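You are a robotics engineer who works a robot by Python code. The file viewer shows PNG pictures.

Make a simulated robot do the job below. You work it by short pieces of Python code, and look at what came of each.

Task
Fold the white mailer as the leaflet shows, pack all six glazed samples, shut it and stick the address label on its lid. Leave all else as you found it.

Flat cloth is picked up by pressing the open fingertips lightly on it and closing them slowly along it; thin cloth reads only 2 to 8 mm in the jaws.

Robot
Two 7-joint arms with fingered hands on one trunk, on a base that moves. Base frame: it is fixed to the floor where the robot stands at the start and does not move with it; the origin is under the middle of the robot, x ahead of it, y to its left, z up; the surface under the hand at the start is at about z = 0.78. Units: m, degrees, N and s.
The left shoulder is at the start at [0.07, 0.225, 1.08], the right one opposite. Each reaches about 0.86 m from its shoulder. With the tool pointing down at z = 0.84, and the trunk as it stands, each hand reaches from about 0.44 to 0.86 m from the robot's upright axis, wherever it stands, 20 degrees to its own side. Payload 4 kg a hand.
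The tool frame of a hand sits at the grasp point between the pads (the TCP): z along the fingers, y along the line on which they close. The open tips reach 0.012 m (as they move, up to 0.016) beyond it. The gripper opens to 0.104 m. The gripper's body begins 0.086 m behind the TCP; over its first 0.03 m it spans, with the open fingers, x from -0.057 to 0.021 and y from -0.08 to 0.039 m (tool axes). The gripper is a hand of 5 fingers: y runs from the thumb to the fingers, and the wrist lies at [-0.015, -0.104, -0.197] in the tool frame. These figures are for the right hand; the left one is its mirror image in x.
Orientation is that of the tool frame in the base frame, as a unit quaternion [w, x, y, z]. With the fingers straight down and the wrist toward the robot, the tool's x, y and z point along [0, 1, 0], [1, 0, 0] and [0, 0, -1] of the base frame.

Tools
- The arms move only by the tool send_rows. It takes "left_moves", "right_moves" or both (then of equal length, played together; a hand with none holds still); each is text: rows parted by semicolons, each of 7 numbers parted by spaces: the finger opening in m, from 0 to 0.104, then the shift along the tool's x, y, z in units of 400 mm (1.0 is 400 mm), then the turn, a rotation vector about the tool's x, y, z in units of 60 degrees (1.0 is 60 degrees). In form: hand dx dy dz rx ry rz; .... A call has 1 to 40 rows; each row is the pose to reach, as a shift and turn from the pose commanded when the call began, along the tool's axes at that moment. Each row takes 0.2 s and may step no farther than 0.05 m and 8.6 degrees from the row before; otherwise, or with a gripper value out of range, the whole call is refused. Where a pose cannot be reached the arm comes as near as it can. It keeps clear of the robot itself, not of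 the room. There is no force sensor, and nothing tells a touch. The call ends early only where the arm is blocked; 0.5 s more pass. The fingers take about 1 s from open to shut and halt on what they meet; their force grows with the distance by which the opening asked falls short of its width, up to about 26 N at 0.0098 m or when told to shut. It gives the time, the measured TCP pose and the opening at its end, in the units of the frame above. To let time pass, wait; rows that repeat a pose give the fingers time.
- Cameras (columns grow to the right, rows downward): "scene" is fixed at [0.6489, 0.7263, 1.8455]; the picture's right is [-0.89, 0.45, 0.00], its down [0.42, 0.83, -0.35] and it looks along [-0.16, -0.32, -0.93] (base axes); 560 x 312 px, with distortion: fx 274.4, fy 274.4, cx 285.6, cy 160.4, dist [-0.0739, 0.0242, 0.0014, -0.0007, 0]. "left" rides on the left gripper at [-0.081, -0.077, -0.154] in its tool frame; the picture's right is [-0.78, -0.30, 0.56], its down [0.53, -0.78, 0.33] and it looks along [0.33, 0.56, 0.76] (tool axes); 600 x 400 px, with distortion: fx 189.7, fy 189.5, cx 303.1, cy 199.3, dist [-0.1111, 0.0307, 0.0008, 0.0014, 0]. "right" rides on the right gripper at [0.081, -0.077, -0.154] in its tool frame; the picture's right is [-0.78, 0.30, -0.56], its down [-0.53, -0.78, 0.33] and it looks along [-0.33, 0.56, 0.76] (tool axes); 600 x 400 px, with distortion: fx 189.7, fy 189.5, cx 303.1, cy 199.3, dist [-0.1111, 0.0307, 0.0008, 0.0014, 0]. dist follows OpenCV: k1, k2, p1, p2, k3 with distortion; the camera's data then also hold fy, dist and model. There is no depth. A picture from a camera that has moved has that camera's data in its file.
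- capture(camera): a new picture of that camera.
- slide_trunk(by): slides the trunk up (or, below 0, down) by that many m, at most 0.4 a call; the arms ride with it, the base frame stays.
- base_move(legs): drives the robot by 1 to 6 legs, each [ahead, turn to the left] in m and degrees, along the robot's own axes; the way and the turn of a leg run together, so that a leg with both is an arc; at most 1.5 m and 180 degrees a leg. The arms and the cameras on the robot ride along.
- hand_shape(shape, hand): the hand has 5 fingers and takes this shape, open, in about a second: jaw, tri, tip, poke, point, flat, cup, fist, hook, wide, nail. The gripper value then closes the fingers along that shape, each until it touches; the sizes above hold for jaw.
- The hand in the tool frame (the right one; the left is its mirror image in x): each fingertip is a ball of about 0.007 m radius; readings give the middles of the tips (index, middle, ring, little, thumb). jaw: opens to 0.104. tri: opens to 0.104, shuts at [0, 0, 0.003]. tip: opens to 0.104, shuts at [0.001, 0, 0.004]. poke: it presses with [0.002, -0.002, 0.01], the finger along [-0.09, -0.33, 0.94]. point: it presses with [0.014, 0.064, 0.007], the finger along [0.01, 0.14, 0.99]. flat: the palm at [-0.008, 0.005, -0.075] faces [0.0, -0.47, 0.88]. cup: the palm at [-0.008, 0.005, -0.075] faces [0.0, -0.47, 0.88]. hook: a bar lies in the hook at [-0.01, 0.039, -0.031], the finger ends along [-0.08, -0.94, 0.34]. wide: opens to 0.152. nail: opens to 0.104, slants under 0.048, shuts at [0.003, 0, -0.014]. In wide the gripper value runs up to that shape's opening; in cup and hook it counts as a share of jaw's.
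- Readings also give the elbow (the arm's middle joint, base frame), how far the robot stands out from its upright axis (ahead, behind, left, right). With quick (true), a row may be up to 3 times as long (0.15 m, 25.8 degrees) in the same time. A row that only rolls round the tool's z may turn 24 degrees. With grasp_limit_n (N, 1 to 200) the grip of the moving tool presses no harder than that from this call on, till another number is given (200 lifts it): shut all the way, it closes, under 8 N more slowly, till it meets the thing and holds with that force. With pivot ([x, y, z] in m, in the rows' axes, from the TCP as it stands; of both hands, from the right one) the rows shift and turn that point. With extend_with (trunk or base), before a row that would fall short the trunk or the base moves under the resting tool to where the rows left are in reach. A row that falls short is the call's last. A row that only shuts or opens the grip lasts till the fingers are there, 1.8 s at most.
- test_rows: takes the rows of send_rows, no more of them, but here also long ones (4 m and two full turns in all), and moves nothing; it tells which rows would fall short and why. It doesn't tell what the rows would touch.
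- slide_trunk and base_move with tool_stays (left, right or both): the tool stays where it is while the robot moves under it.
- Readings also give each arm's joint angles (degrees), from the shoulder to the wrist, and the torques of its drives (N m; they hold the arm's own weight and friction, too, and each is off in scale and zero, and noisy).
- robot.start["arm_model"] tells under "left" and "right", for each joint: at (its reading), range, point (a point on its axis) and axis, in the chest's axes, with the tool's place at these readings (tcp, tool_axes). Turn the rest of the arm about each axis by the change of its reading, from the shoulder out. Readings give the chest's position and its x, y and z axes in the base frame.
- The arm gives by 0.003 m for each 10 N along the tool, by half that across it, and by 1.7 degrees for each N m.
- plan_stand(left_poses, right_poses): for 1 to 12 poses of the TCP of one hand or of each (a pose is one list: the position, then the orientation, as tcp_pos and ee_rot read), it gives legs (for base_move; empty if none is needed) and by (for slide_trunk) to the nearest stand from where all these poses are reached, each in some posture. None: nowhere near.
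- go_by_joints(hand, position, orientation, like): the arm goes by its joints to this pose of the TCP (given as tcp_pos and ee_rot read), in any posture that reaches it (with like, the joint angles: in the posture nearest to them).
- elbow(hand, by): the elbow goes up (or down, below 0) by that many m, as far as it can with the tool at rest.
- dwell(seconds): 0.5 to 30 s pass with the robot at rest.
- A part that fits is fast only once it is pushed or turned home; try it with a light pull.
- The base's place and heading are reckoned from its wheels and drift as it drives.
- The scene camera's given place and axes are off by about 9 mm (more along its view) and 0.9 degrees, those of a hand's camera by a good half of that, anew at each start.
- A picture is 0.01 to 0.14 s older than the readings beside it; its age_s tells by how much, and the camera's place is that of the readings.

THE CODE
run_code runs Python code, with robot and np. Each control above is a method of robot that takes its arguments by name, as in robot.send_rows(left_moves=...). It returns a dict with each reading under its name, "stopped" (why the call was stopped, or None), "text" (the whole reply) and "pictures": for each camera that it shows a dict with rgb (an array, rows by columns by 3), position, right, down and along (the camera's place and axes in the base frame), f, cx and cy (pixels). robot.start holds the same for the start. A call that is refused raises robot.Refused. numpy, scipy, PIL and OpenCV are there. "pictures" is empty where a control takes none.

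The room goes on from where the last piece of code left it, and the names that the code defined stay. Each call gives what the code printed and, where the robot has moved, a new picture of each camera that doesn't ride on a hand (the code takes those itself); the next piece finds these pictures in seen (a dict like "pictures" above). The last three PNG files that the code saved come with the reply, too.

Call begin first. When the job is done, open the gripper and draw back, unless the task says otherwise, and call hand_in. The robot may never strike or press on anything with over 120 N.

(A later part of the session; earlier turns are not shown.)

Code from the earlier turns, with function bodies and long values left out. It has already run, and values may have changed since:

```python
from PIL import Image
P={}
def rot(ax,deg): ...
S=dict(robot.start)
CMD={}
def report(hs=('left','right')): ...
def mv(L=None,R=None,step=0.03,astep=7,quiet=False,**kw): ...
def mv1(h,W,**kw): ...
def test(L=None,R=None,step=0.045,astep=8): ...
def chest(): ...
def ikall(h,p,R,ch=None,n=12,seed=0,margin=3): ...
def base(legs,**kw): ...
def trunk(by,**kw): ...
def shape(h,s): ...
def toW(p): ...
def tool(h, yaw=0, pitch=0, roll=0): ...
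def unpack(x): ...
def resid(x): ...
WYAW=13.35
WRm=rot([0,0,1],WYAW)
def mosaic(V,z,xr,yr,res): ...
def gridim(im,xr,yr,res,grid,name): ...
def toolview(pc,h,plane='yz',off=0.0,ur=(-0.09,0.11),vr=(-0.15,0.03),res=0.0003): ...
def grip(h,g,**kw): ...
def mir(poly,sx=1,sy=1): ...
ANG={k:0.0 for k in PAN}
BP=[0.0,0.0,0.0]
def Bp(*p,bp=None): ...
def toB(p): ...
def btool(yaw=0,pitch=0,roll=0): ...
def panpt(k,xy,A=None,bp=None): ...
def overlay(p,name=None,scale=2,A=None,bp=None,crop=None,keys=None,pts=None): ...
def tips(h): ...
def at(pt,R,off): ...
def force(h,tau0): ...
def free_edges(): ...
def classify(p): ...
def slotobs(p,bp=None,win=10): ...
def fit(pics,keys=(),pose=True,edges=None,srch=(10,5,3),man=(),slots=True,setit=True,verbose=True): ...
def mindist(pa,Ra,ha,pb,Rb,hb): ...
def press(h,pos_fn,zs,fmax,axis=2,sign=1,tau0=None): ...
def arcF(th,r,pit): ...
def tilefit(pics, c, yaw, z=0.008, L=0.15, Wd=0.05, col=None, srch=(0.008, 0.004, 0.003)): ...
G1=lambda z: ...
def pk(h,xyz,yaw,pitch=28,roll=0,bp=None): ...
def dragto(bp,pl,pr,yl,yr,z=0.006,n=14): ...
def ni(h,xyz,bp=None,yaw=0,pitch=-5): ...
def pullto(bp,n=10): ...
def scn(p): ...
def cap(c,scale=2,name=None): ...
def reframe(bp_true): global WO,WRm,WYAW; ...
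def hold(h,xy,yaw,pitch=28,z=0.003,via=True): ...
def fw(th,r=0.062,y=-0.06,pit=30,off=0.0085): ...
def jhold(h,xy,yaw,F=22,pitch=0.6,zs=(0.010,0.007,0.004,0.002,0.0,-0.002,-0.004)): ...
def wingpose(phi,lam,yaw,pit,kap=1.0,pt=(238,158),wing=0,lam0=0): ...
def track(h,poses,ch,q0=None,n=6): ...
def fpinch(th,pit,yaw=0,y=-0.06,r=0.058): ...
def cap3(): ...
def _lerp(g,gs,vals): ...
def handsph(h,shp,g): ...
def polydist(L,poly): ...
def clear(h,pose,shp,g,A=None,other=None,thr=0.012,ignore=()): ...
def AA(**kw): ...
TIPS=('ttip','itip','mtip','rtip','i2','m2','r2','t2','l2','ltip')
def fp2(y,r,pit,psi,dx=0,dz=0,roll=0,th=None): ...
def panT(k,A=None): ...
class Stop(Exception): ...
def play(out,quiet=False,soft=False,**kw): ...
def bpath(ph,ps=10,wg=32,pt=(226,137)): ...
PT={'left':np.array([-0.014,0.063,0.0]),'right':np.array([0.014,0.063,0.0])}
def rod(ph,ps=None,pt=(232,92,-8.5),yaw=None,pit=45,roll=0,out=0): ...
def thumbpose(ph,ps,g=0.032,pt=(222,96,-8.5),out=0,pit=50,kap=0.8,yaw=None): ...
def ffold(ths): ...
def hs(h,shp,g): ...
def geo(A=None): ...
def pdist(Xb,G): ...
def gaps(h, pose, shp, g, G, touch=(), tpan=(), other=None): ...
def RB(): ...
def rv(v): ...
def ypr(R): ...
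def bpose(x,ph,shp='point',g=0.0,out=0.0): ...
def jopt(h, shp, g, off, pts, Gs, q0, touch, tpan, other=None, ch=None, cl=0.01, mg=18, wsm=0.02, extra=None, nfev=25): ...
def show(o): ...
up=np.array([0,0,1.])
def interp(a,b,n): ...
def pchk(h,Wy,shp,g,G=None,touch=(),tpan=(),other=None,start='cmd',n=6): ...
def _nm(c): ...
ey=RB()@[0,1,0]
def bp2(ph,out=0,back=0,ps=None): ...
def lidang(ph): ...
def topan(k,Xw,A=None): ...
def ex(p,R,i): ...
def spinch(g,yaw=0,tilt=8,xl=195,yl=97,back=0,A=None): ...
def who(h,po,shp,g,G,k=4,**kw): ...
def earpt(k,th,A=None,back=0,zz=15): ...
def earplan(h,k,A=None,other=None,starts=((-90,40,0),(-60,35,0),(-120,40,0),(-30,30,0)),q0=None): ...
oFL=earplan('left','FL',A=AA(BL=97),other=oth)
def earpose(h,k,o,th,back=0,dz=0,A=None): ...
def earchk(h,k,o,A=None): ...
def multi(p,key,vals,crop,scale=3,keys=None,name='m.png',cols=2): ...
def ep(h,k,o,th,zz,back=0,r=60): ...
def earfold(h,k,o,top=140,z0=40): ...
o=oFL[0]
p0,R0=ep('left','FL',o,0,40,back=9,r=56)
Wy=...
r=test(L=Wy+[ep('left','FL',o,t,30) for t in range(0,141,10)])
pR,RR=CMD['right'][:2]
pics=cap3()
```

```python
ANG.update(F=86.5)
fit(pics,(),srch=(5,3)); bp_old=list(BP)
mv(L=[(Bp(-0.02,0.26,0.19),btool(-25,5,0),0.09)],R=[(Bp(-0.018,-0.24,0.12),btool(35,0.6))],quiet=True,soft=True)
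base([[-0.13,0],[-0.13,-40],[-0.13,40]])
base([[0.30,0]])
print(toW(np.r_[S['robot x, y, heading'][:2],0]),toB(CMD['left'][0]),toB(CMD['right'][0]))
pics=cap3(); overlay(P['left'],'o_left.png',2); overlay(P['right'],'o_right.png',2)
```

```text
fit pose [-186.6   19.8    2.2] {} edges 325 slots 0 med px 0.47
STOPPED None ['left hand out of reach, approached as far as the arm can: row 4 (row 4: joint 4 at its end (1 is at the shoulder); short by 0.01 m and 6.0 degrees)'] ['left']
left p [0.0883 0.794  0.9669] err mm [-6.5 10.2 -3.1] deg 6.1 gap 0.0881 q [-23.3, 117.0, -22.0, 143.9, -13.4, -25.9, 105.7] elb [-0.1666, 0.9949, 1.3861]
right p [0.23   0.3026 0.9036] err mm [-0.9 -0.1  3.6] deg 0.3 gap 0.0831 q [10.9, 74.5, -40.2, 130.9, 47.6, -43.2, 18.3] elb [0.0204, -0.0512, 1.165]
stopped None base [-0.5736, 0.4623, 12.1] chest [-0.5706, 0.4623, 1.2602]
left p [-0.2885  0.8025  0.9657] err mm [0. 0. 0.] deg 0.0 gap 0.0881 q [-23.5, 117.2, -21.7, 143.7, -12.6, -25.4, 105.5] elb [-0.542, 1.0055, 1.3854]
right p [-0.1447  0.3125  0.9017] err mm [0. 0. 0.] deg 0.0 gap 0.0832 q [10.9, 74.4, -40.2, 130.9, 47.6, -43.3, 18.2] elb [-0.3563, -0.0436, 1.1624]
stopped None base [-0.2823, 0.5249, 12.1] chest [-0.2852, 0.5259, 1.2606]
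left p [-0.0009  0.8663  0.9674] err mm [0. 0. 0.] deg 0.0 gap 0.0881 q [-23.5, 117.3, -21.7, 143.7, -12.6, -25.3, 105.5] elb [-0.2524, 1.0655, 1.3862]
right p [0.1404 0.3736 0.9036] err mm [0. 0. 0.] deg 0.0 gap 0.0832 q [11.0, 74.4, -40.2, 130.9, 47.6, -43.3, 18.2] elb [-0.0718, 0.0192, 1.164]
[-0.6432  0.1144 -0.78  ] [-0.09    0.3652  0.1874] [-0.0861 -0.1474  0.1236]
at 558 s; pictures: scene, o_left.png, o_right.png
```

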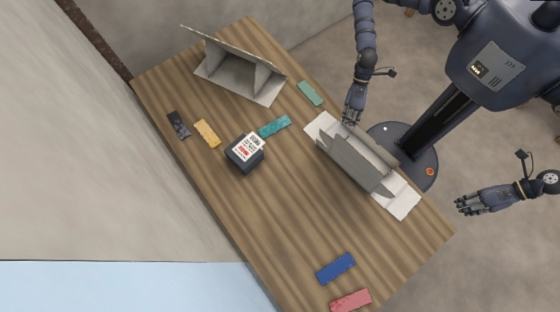

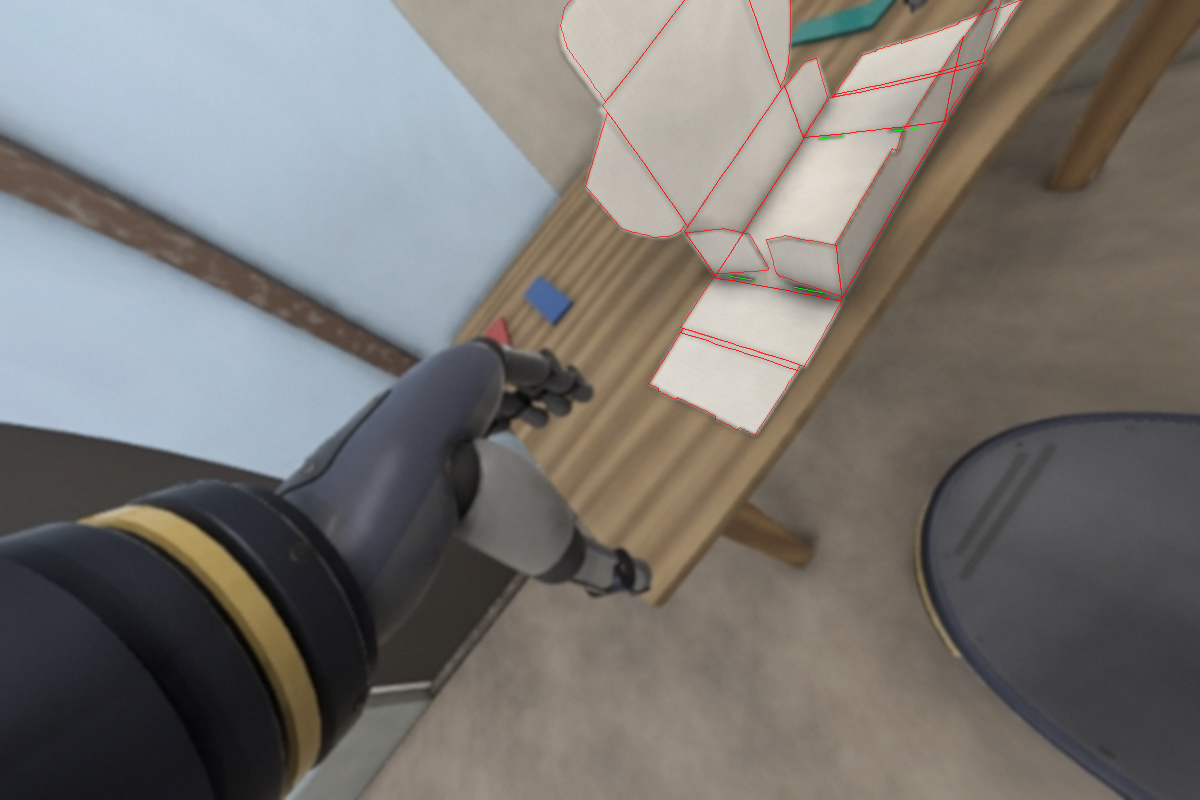

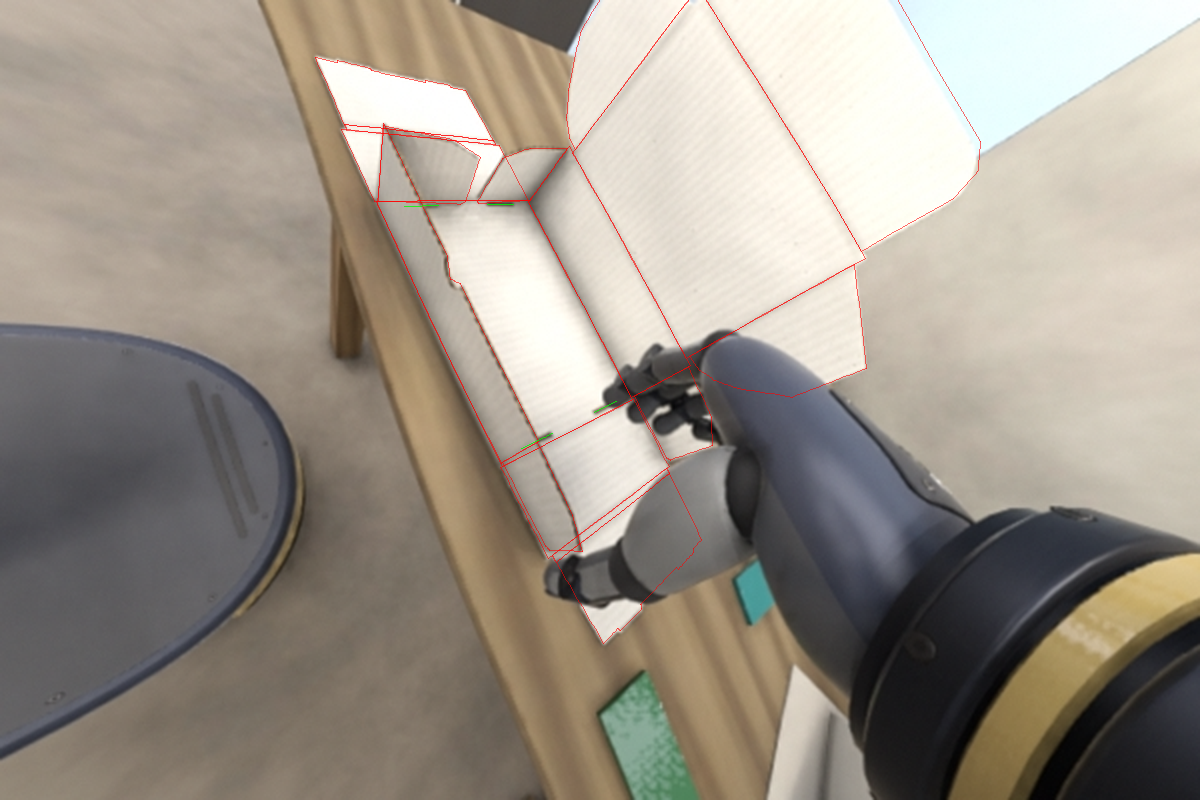

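```python
fit(pics[:2],('F','B','lid'),srch=(5,3)); reframe(bp_old)
def wallpinch(y,zz,bp=None,g=None,pit=0):
    b=BP if bp is None else bp; R=tool(None,b[2],pit)
    return (Bp(-0.0765-zz*np.cos(np.radians(ANG['F'])),y,zz,bp=b),R,g)
bpT=[-0.260,0.12,-2.75]
Wy=[wallpinch(-0.035,0.12,g=0.04),wallpinch(-0.035,0.03)]
pchk('right',Wy,'jaw',0.04)
r=test(R=Wy+[wallpinch(-0.035,0.03,bp=bpT),wallpinch(-0.035,0.11,bp=bpT)])
print(who('right',Wy[1],'jaw',0.04,geo(),k=6))
```

```text
fit pose [-188.1   20.     2. ] {'F': np.float64(83.3), 'B': np.float64(82.6), 'lid': np.float64(1.7)} edges 232 slots 0 med px 0.33
frame [0.3684 0.562  0.78  ] 13.25519085091128
gaps ['itip 37', 'itip 16']
13 rows: every row is in reach
right fingertips at the last pose, as now bent (base frame): [[0.054, 0.583, 0.884], [0.057, 0.567, 0.884], [0.061, 0.551, 0.888], [0.065, 0.536, 0.903], [-0.038, 0.56, 0.886]]
{'itip': 16, 'mtip': 16, 'ltip': 16, 'rtip': 19, 'ttip': 19, 'l2': 19}
at 558 s; pictures: scene
```

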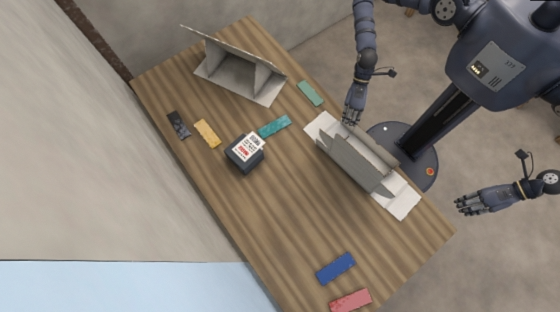

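```python
p=P['right']
ims=[overlay(p,None,4,A=AA(F=f),crop=(150,20,350,330),keys=['F','FR','FL','base','OL','OR','IL','IR']) for f in (83.3,87)]
I=Image.new('RGB',(1600,1240)); [I.paste(im,(i*800,0)) for i,im in enumerate(ims)]; I.save('m.png')
```

```text
at 558 s; pictures: m.png
```

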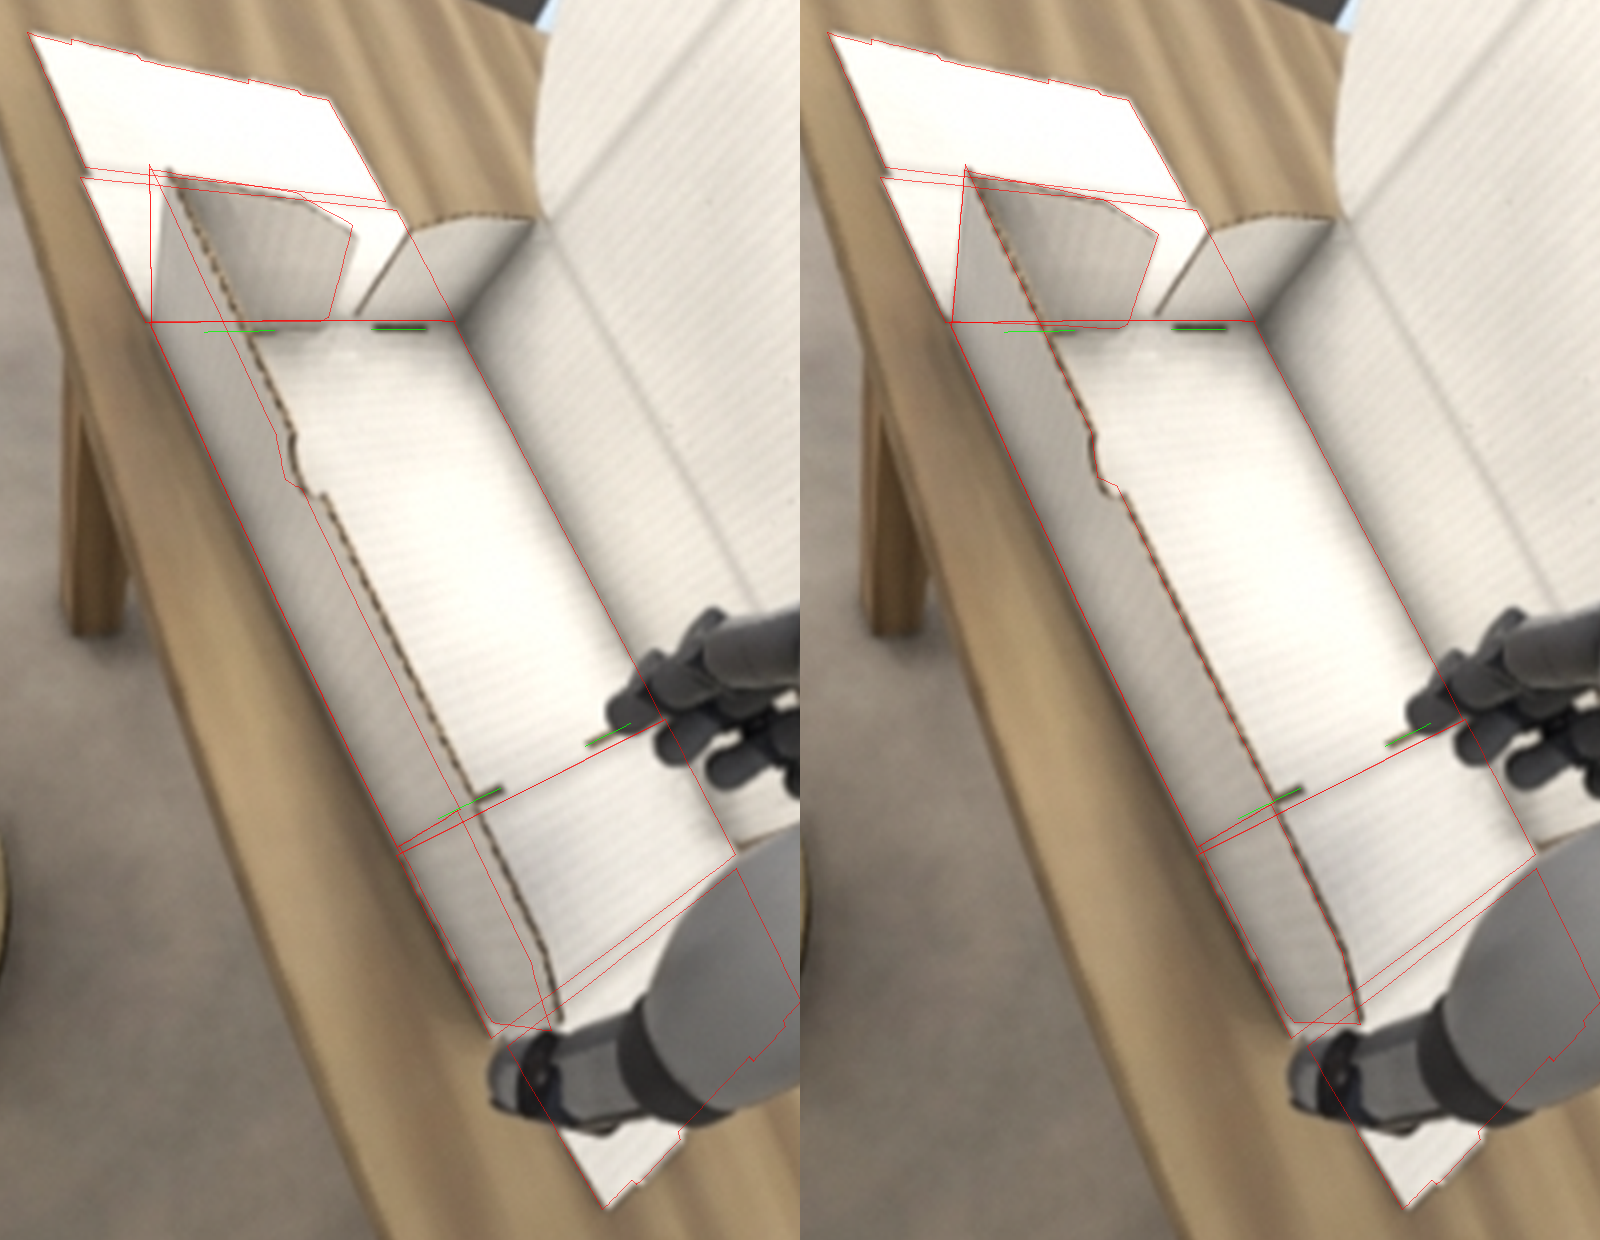

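```python
ANG.update(F=87.3,B=83.5,lid=1)
Wy=[wallpinch(-0.035,0.12,g=0.035),wallpinch(-0.035,0.028)]
mv(R=Wy,step=0.02)
grip('right',0.0,grasp_limit_n=20); print(tips('right').round(0).tolist(),S['right_finger_gap'])
mid=[(BP[0]+bpT[0])/2,(BP[1]+bpT[1])/2,(BP[2]+bpT[2])/2]
mv(R=[wallpinch(-0.035,0.0285,bp=mid),wallpinch(-0.035,0.0285,bp=bpT)],step=0.008)
BP[:]=bpT; pics=cap3(); fit(pics,(),srch=(14,8,4,3))
overlay(P['left'],'o_left.png',2); overlay(P['right'],'o_right.png',2)
```

```text
right p [0.1193 0.4842 0.8061] err mm [ 2.7  0.1 -1.9] deg 0.3 gap 0.0359 q [6.3, 36.2, -51.4, 122.8, -3.7, -75.5, 57.8] elb [-0.0849, 0.154, 0.9898]
[[-72.0, -29.0, 22.0], [-71.0, -47.0, 24.0], [-72.0, -63.0, 27.0], [-73.0, -79.0, 39.0], [-85.0, -36.0, 23.0]] 0.0
right p [0.0215 0.572  0.8069] err mm [ 3.8  1.4 -1.6] deg 0.2 gap 0.0 q [0.4, 18.1, -63.6, 121.6, -25.4, -90.1, 63.9] elb [-0.1398, 0.2411, 0.9405]
fit pose [-263.9  114.4   -7.3] {} edges 97 slots 0 med px 0.58
at 566 s; pictures: scene, o_left.png, o_right.png
```

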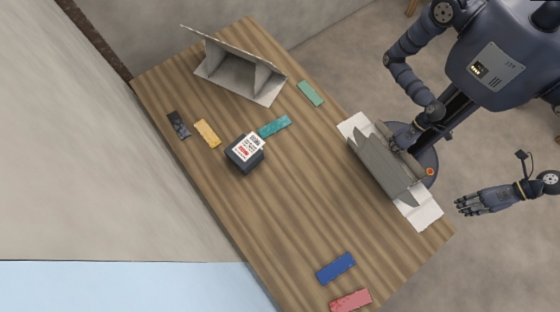

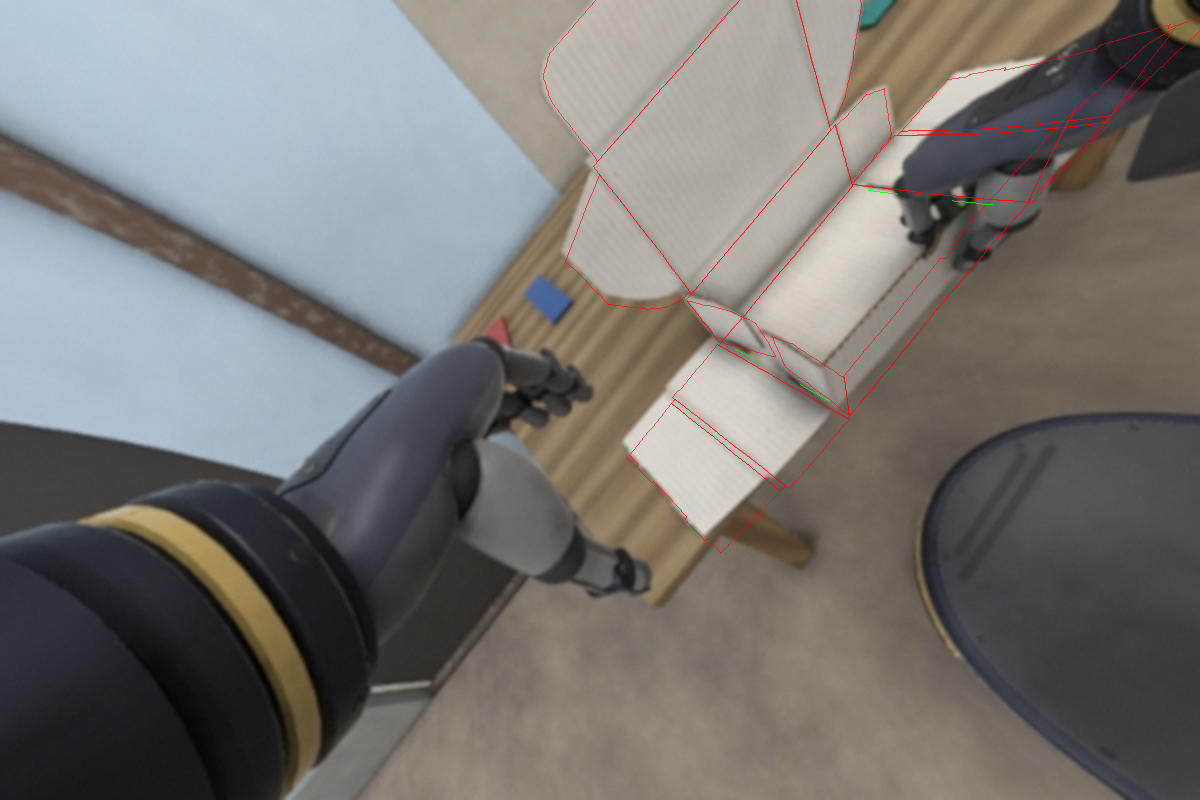

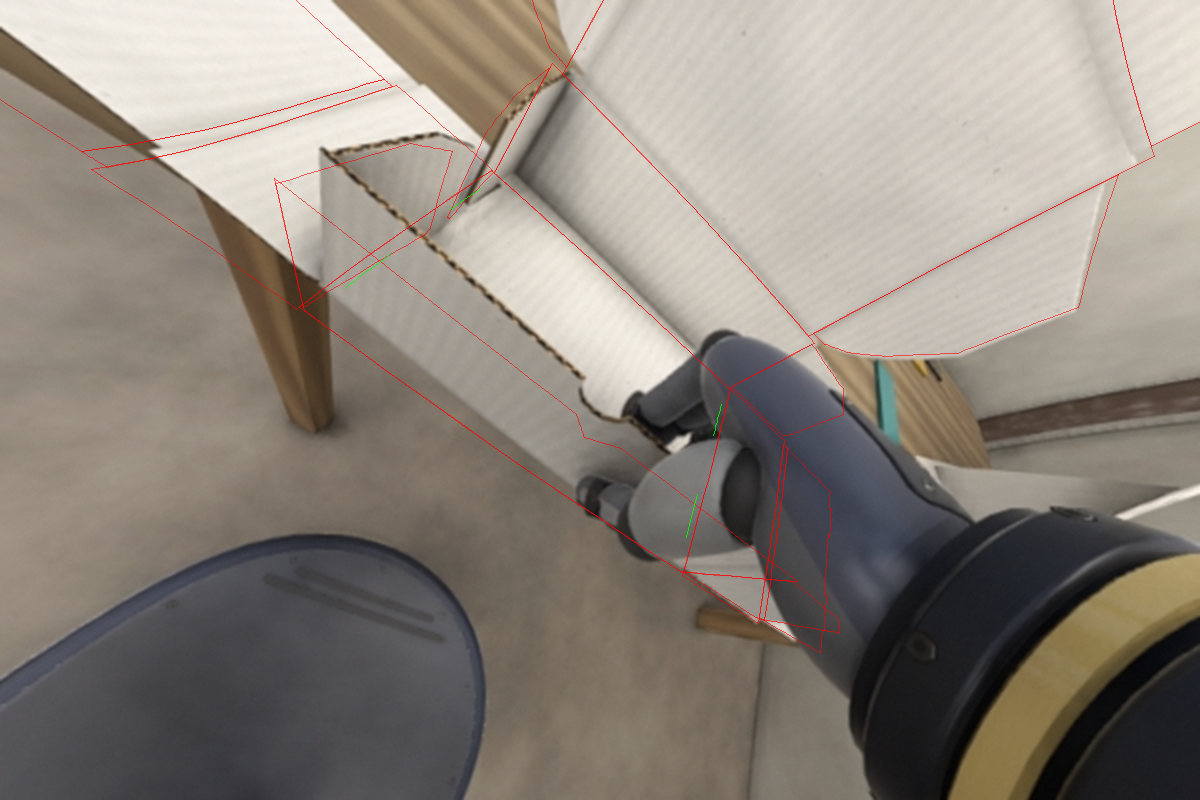

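```python
BP[:]=[-0.258,0.112,-12]
fit(pics,(),srch=(14,8,4,3),edges=['OL','SL','IL','OR','SR','IR','WL','WR','BL','BR'])
overlay(P['left'],'o_left.png',2); overlay(P['right'],'o_right.png',2); overlay(P['scene'],'o_scene.png',4,crop=(300,80,480,250)); print(tips('right').round(0).tolist())
```

```text
fit pose [-254.4  111.8   -9.9] {} edges 170 slots 1 med px 0.40
[[-72.0, -31.0, 21.0], [-70.0, -47.0, 23.0], [-70.0, -63.0, 29.0], [-70.0, -79.0, 40.0], [-85.0, -36.0, 25.0]]
at 566 s; pictures: o_left.png, o_right.png, o_scene.png
```

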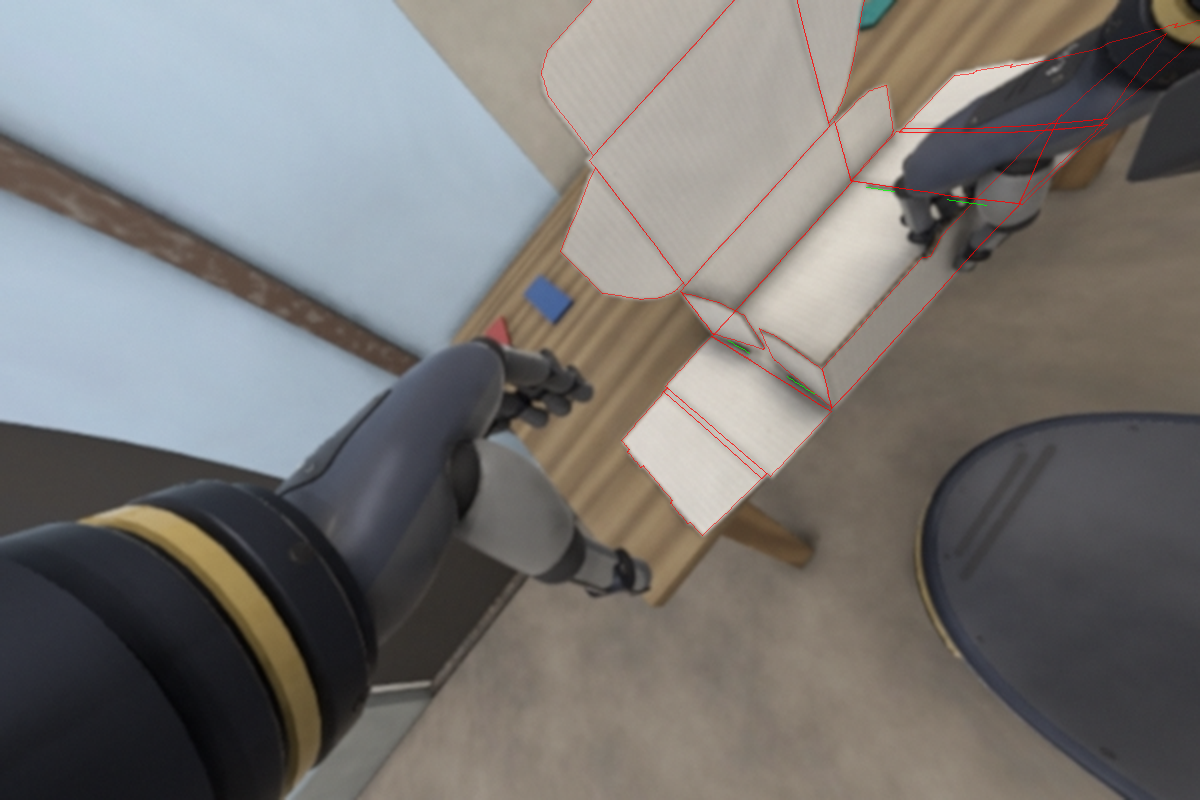

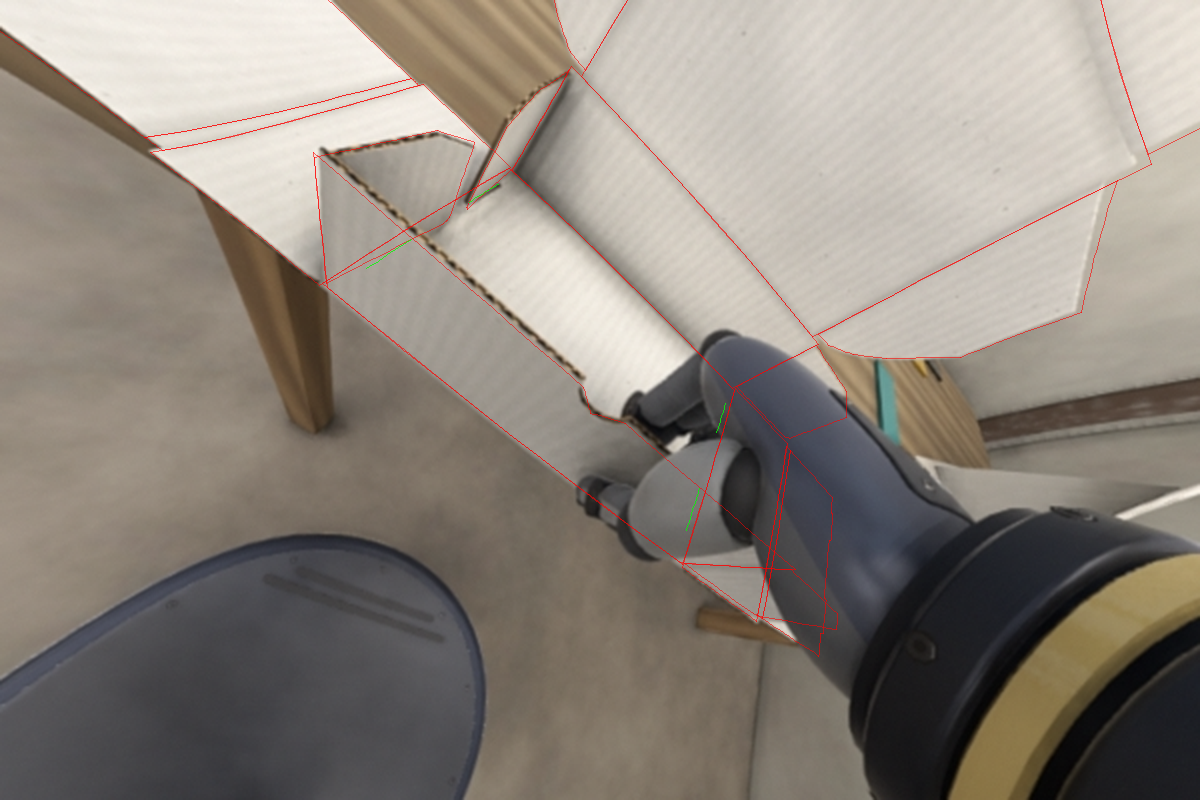

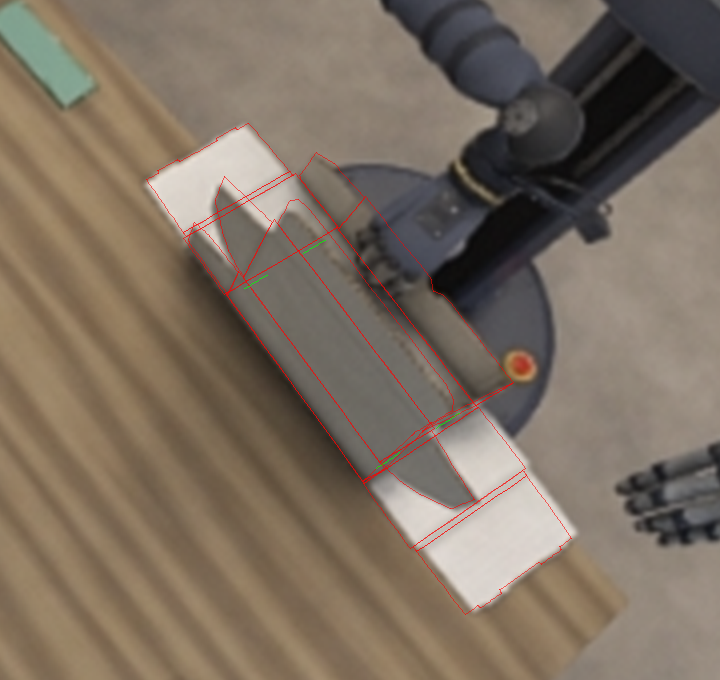

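```python
p0,R0=CMD['right'][:2]
mv(R=[(p0+WRm@[-0.004,0.003,0],rot([0,0,1],8)@R0)],step=0.004,astep=1.5)
BP[:]=[-0.257,0.122,-3]; pics=cap3(); FE2=['OL','SL','IL','OR','SR','IR']
fit(pics,(),srch=(14,8,4,3),edges=FE2+['WL','WR'])
overlay(P['left'],'o_left.png',2); overlay(P['scene'],'o_scene.png',4,crop=(300,80,480,250))
def overhang():
    for y in (0.26,-0.26):
        w=toW(Bp(-0.072,y,0)); print('overhang mm',y,round((-0.299+0.048*w[1]-w[0])*1000))
overhang()
```

```text
right p [0.0163 0.5733 0.8073] err mm [ 3.2  0.7 -1.2] deg 0.4 gap 0.0 q [2.2, 21.4, -65.4, 123.2, -21.5, -86.5, 60.4] elb [-0.1256, 0.2223, 0.9478]
fit pose [-260.   116.2   -6.8] {} edges 137 slots 0 med px 0.22
overhang mm 0.26 20
overhang mm -0.26 57
at 568 s; pictures: scene, o_left.png, o_scene.png
```

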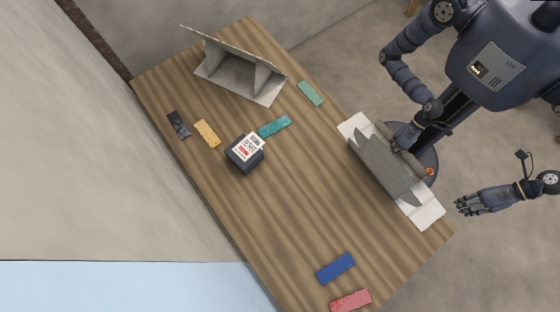

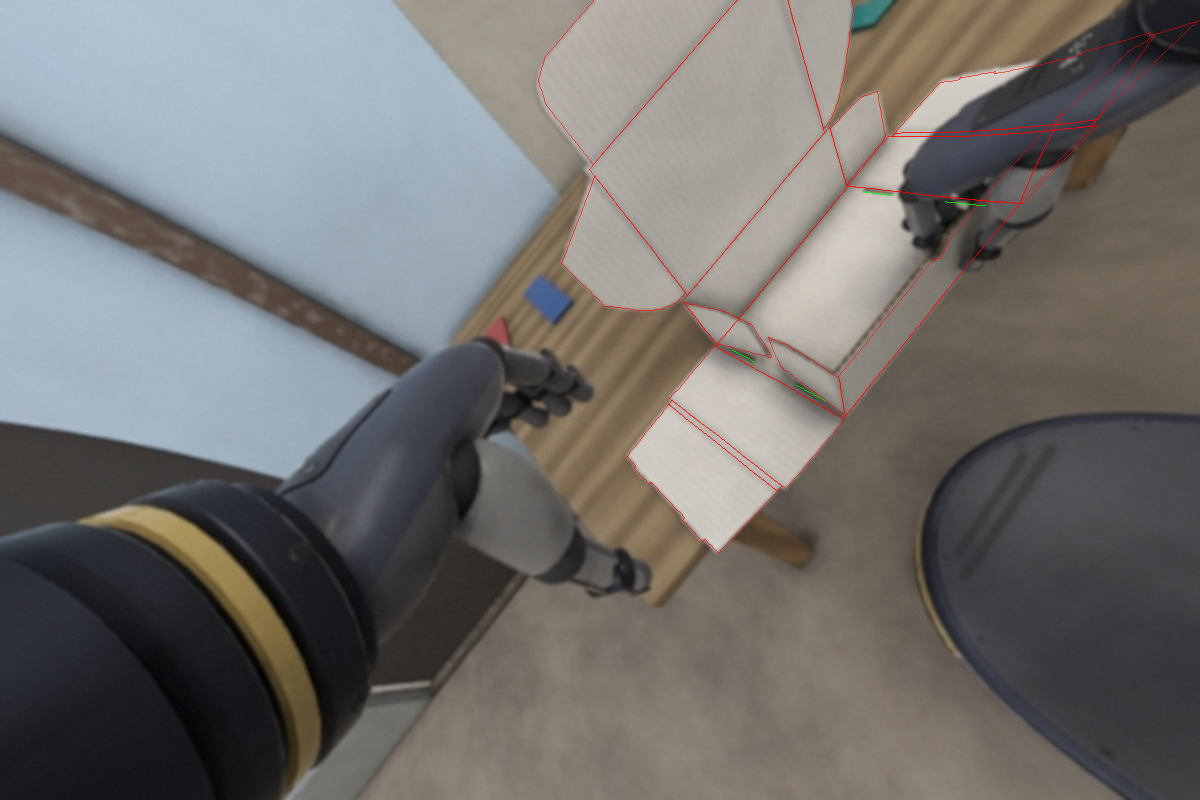

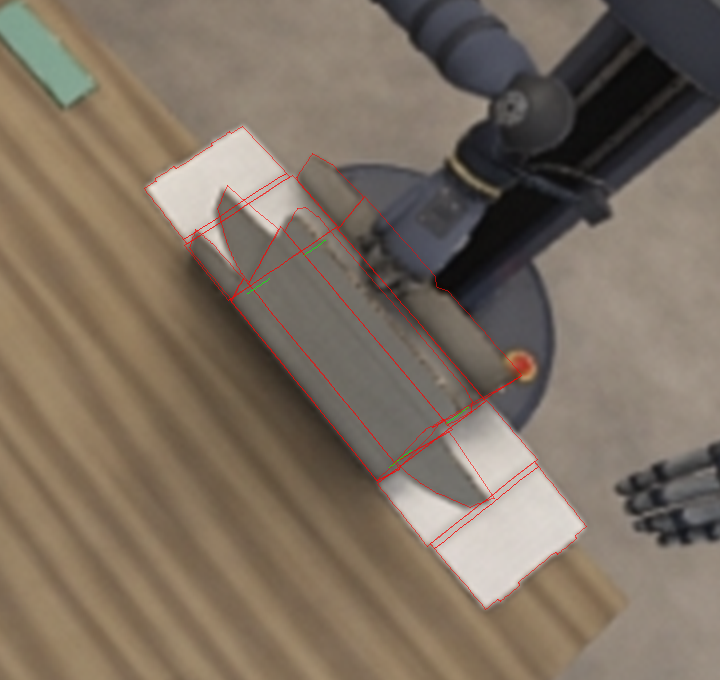

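```python
p0,R0=CMD['right'][:2]
mv(R=[(p0+WRm@[-0.001,0.003,0],rot([0,0,1],9)@R0)],step=0.004,astep=1.5)
mv(R=[(None,None,0.035),(None,None,0.035)],quiet=True,grasp_limit_n=200)
p0,R0=CMD['right'][:2]
Wy=[(p0+up*0.09,R0)]
pchk('right',Wy,'jaw',0.035); mv(R=Wy,step=0.02)
BP[:]=[-0.261,0.121,-3.5]; pics=cap3()
fit(pics,(),srch=(14,8,4,3),edges=FE2); overhang()
overlay(P['left'],'o_left.png',2); overlay(P['right'],'o_right.png',2)
```

```text
right p [0.0141 0.5761 0.8069] err mm [ 2.7  0.8 -1.6] deg 0.3 gap 0.0 q [4.2, 24.6, -66.5, 124.3, -16.7, -81.3, 55.0] elb [-0.1106, 0.2122, 0.9543]
gaps ['itip 9']
right p [0.0151 0.5762 0.8966] err mm [ 3.7  0.9 -1.9] deg 0.2 gap 0.0359 q [8.7, 20.0, -64.0, 137.0, -12.4, -98.7, 48.3] elb [-0.0915, 0.2389, 0.9492]
fit pose [-266.5  130.     2.1] {} edges 105 slots 0 med px 0.28
overhang mm 0.26 68
overhang mm -0.26 24
at 572 s; pictures: scene, o_left.png, o_right.png
```

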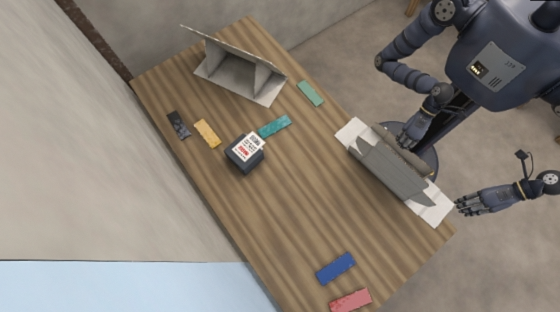

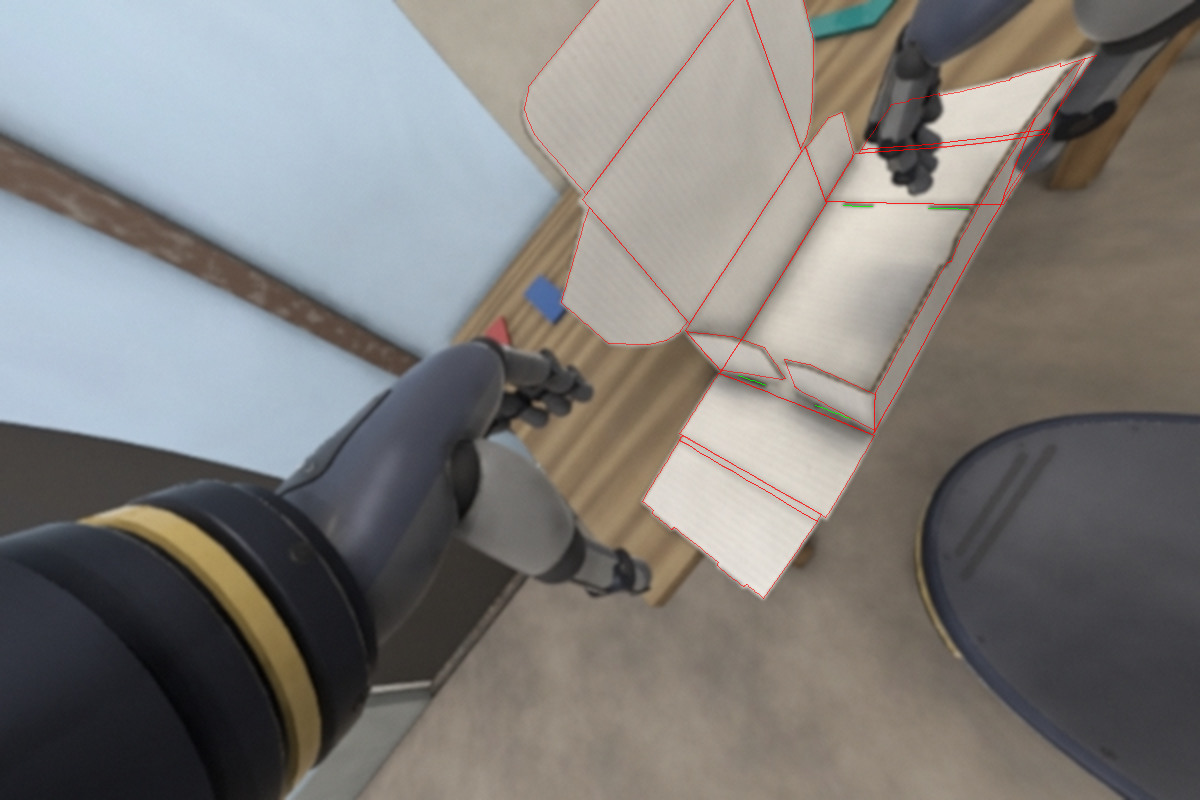

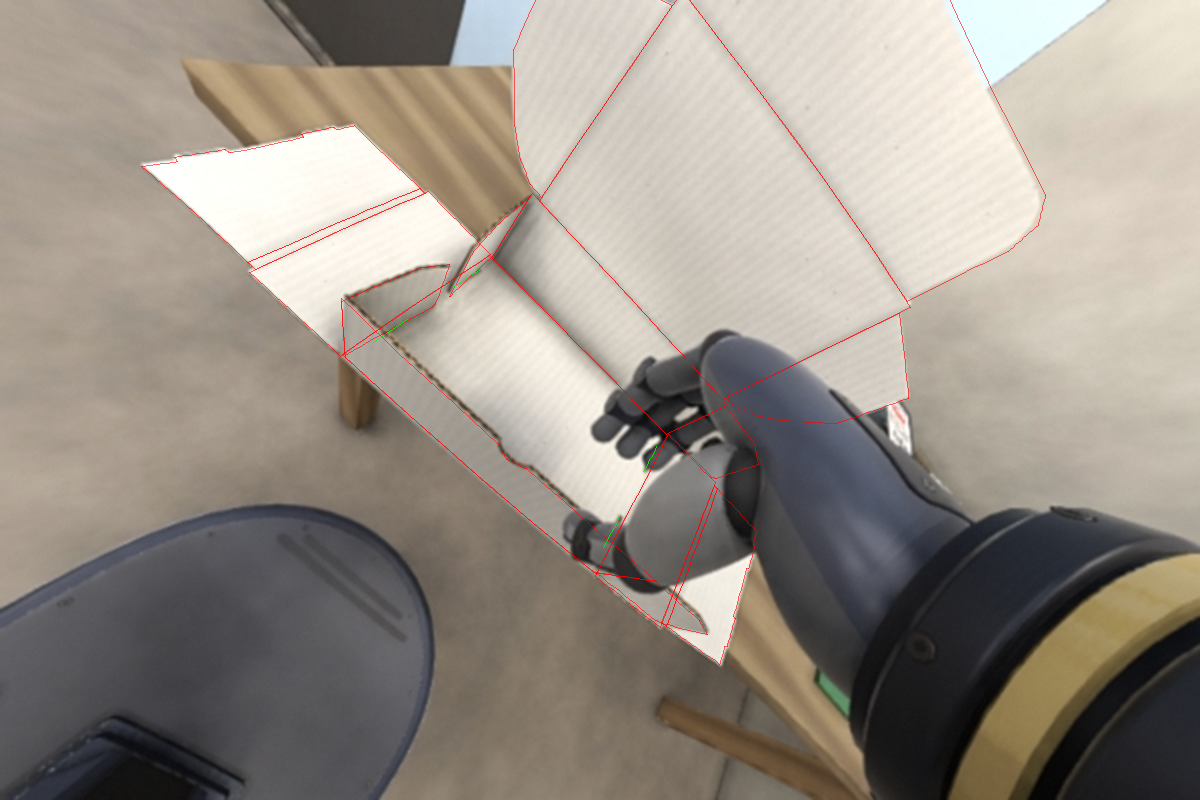

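```python
ANG.update(F=88)
Rn=btool(-9,0)
def ringat(x,y,z): return (at(Bp(x,y,z),Rn,[-0.028,0.007+0.035/2,0.0]),Rn)
Wy=[ringat(-0.055,-0.10,0.115),ringat(-0.055,-0.10,0.019),ringat(-0.0685,-0.10,0.019),ringat(-0.0795,-0.10,0.019),ringat(-0.066,-0.10,0.019),ringat(-0.066,-0.10,0.115)]
pchk('right',Wy[:3],'jaw',0.035); print(who('right',Wy[2],'jaw',0.035,geo(),k=6)); r=test(R=Wy)
if 'every row' in r['text']:
    mv(R=Wy[:2],step=0.02,quiet=True); mv(R=Wy[2:5],step=0.004); mv(R=Wy[5:],step=0.02,quiet=True)
    BP[:]=[-0.272,0.128,0]; pics=cap3()
    fit(pics,(),srch=(14,8,4,3),edges=FE2); overhang()
    overlay(P['left'],'o_left.png',2); overlay(P['right'],'o_right.png',2)
```

```text
gaps ['ttip 33', 'itip 5', 'ltip -5']
{'ltip': -5, 'l2': -2, 'rtip': 1, 'mtip': 3, 'r2': 4, 'itip': 5}
12 rows: every row is in reach
right fingertips at the last pose, as now bent (base frame): [[0.042, 0.547, 0.89], [0.043, 0.531, 0.89], [0.045, 0.514, 0.893], [0.049, 0.5, 0.906], [-0.009, 0.536, 0.891]]
right p [0.0174 0.5392 0.7979] err mm [ 2.8  0.5 -1.1] deg 0.3 gap 0.0359 q [-1.7, 23.0, -63.3, 123.8, -26.2, -89.9, 69.4] elb [-0.1451, 0.2102, 0.9487]
fit pose [-269.7  129.7    1.2] {} edges 89 slots 2 med px 0.21
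overhang mm 0.26 67
overhang mm -0.26 31
at 579 s; pictures: scene, o_left.png, o_right.png
```

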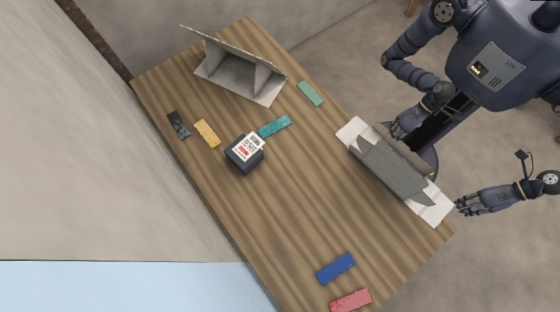

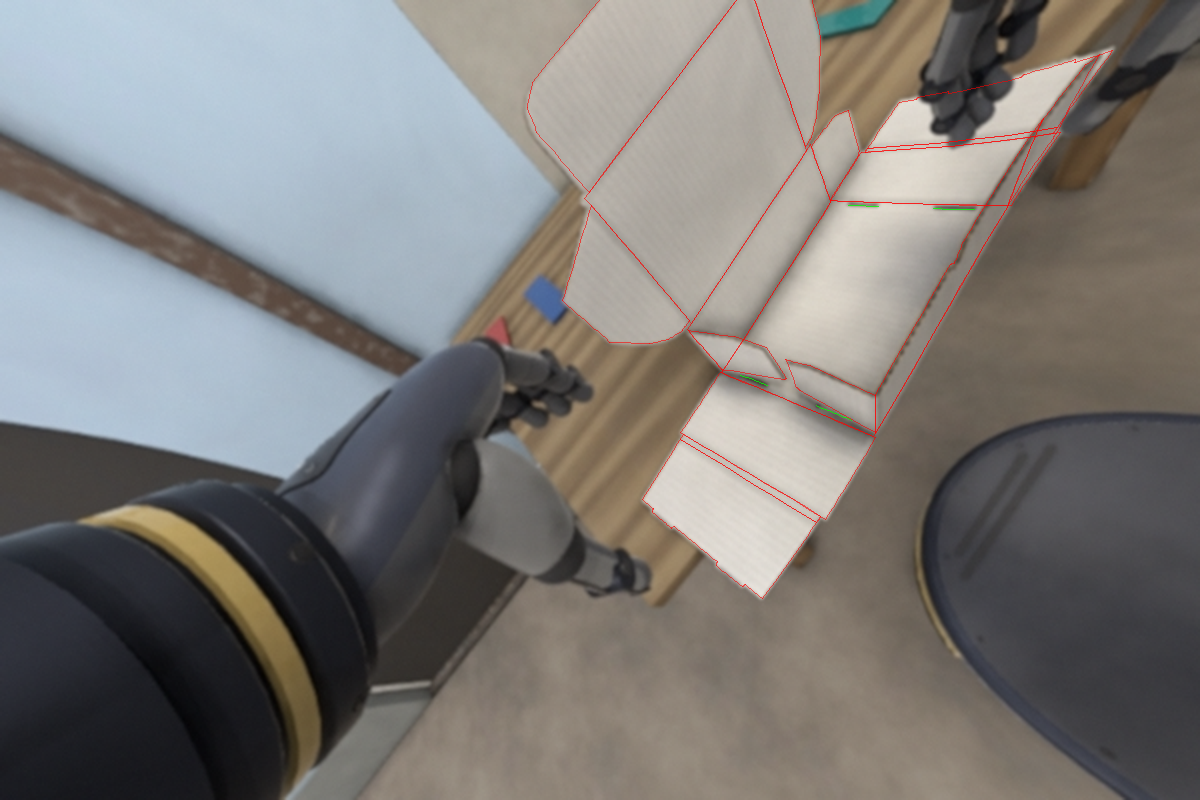

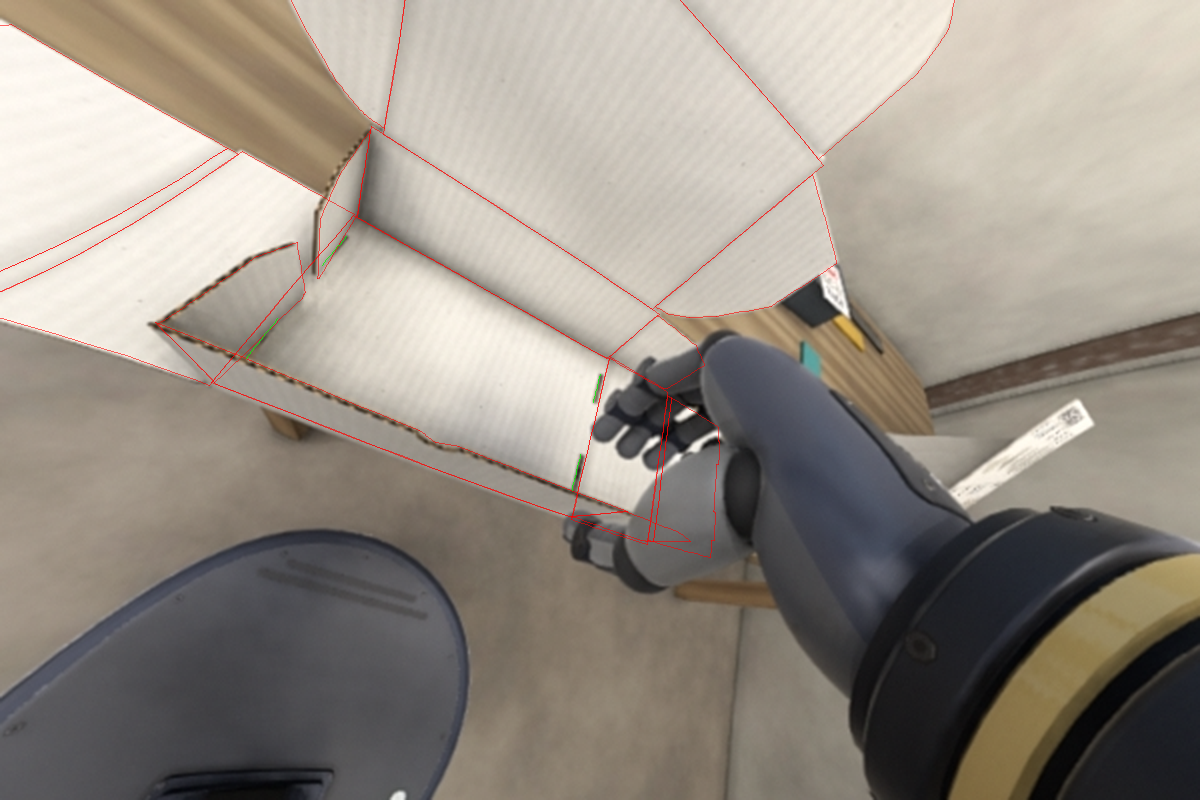

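```python
ANG.update(F=87); print(S['left_joint angles'],S['right_joint angles'],toW(np.array(S['chest position'])))
ch=chest()
for xy,yaw in [((0.008,0.035),-85),((0.006,0.035),-70),((0.0,0.035),-55)]:
    po=(Bp(xy[0],xy[1],0.012),btool(yaw,0.6))
    print(xy,yaw,who('left',po,'jaw',0.08,geo(AA(BR=140,FR=140)),k=3,touch=TIPS,tpan=('base','table')),[np.round(q).tolist() for q in ikall('left',*po,ch=ch,n=6)][:4])
oth=((Bp(0.006,0.035,0.012),btool(-70,0.6)),'jaw',0.08)
oBR=earplan('right','BR',other=oth); [show(o) for o in oBR[:2]]
oFR=earplan('right','FR',A=AA(BR=97),other=oth); [show(o) for o in oFR[:2]]
```

```text
[-23.5, 117.2, -21.7, 143.7, -12.6, -25.4, 105.5] [2.3, 18.5, -61.8, 138.0, -24.8, -107.2, 59.5] [-0.6426  0.1145  0.4809]
(0.008, 0.035) -85 {'itip': 11, 'mtip': 11, 'ttip': 11} [[-3.0, -10.0, -3.0, 106.0, -153.0, 96.0, 104.0], [88.0, 25.0, -144.0, 106.0, -8.0, -7.0, 83.0], [79.0, 33.0, -130.0, 106.0, -126.0, 12.0, -169.0]]
(0.006, 0.035) -70 {'ltip': 9, 'l2': 9, 'l1': 10} [[-8.0, -17.0, 1.0, 111.0, -161.0, 90.0, 109.0], [22.0, 39.0, -60.0, 111.0, -135.0, 51.0, 168.0], [48.0, 44.0, -93.0, 111.0, -138.0, 36.0, -169.0]]
(0.0, 0.035) -55 {'l2': 9, 'l1': 10, 'ltip': 11} [[-13.0, -6.0, -10.0, 115.0, -161.0, 77.0, 134.0], [18.0, 39.0, -60.0, 115.0, -153.0, 52.0, -169.0]]
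cost 16.8 gap [10, 11, 12, 12, 11] ['ttip', 'i1', 'i1', 'i1', 'i1']
     [  61.   46. -103.   67.  -36.   54.  118.] ypr [58. -1. 35.]
     [ 52.  58. -98.  85. -30.  35. 108.] ypr [55.  9. 30.]
     [ 43.  61. -93.  95. -24.  22.  96.] ypr [53. 15. 26.]
     [ 34.  60. -87. 101. -19.  12.  82.] ypr [54. 20. 18.]
     [ 28.  55. -81. 104. -17.   0.  66.] ypr [54. 23.  6.]
cost 40.8 gap [14, 11, 9, 10, 9] ['i1', 'i1', 'i1', 'i1', 'i1']
     [  67.   15. -122.   23.  -30.   89.   93.] ypr [89. -7. 36.]
     [  64.   16. -125.   23.  -20.   93.   75.] ypr [108.  11.  30.]
     [  66.   18. -130.   33.  -12.   89.   56.] ypr [122.  22.  16.]
     [  69.   30. -131.   59.    2.   66.   44.] ypr [109.  28.   3.]
     [  69.   42. -131.   84.   25.   34.   34.] ypr [80. 26.  5.]
cost 14.5 gap [12, 11, 10, 11, 12] ['i1', 'i1', 'i1', 'i1', 'i1']
     [ -1.  73. -59. 112.  -3.  16. -17.] ypr [ 94.  11. -44.]
     [ 13.  72. -71. 111.  -3.  11.   7.] ypr [ 79.  17. -28.]
     [ 28.  68. -84. 107.  -2.  10.  34.] ypr [66. 21. -6.]
     [ 41.  62. -98. 103.  -4.  12.  57.] ypr [62. 20. 11.]
     [  56.   55. -113.  102.  -12.   14.   76.] ypr [67. 17. 19.]
cost 115.6 gap [4, 8, 12, 10, 11] ['i1', 'i1', 'i1', 'i1', 'i1']
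     [  72.   30. -130.   67.  -29.   74.   57.] ypr [134.  19.  15.]
     [  70.   49. -123.   84.  -22.   53.   19.] ypr [130.  16. -27.]
     [  70.   52. -124.   89.  -12.   40.   12.] ypr [119.  14. -33.]
     [  71.   49. -128.   92.    1.   32.   25.] ypr [100.  20. -16.]
     [  69.   47. -131.   96.   15.   24.   46.] ypr [79. 20. 13.]
at 579 s; pictures: none, as the robot has not moved
```

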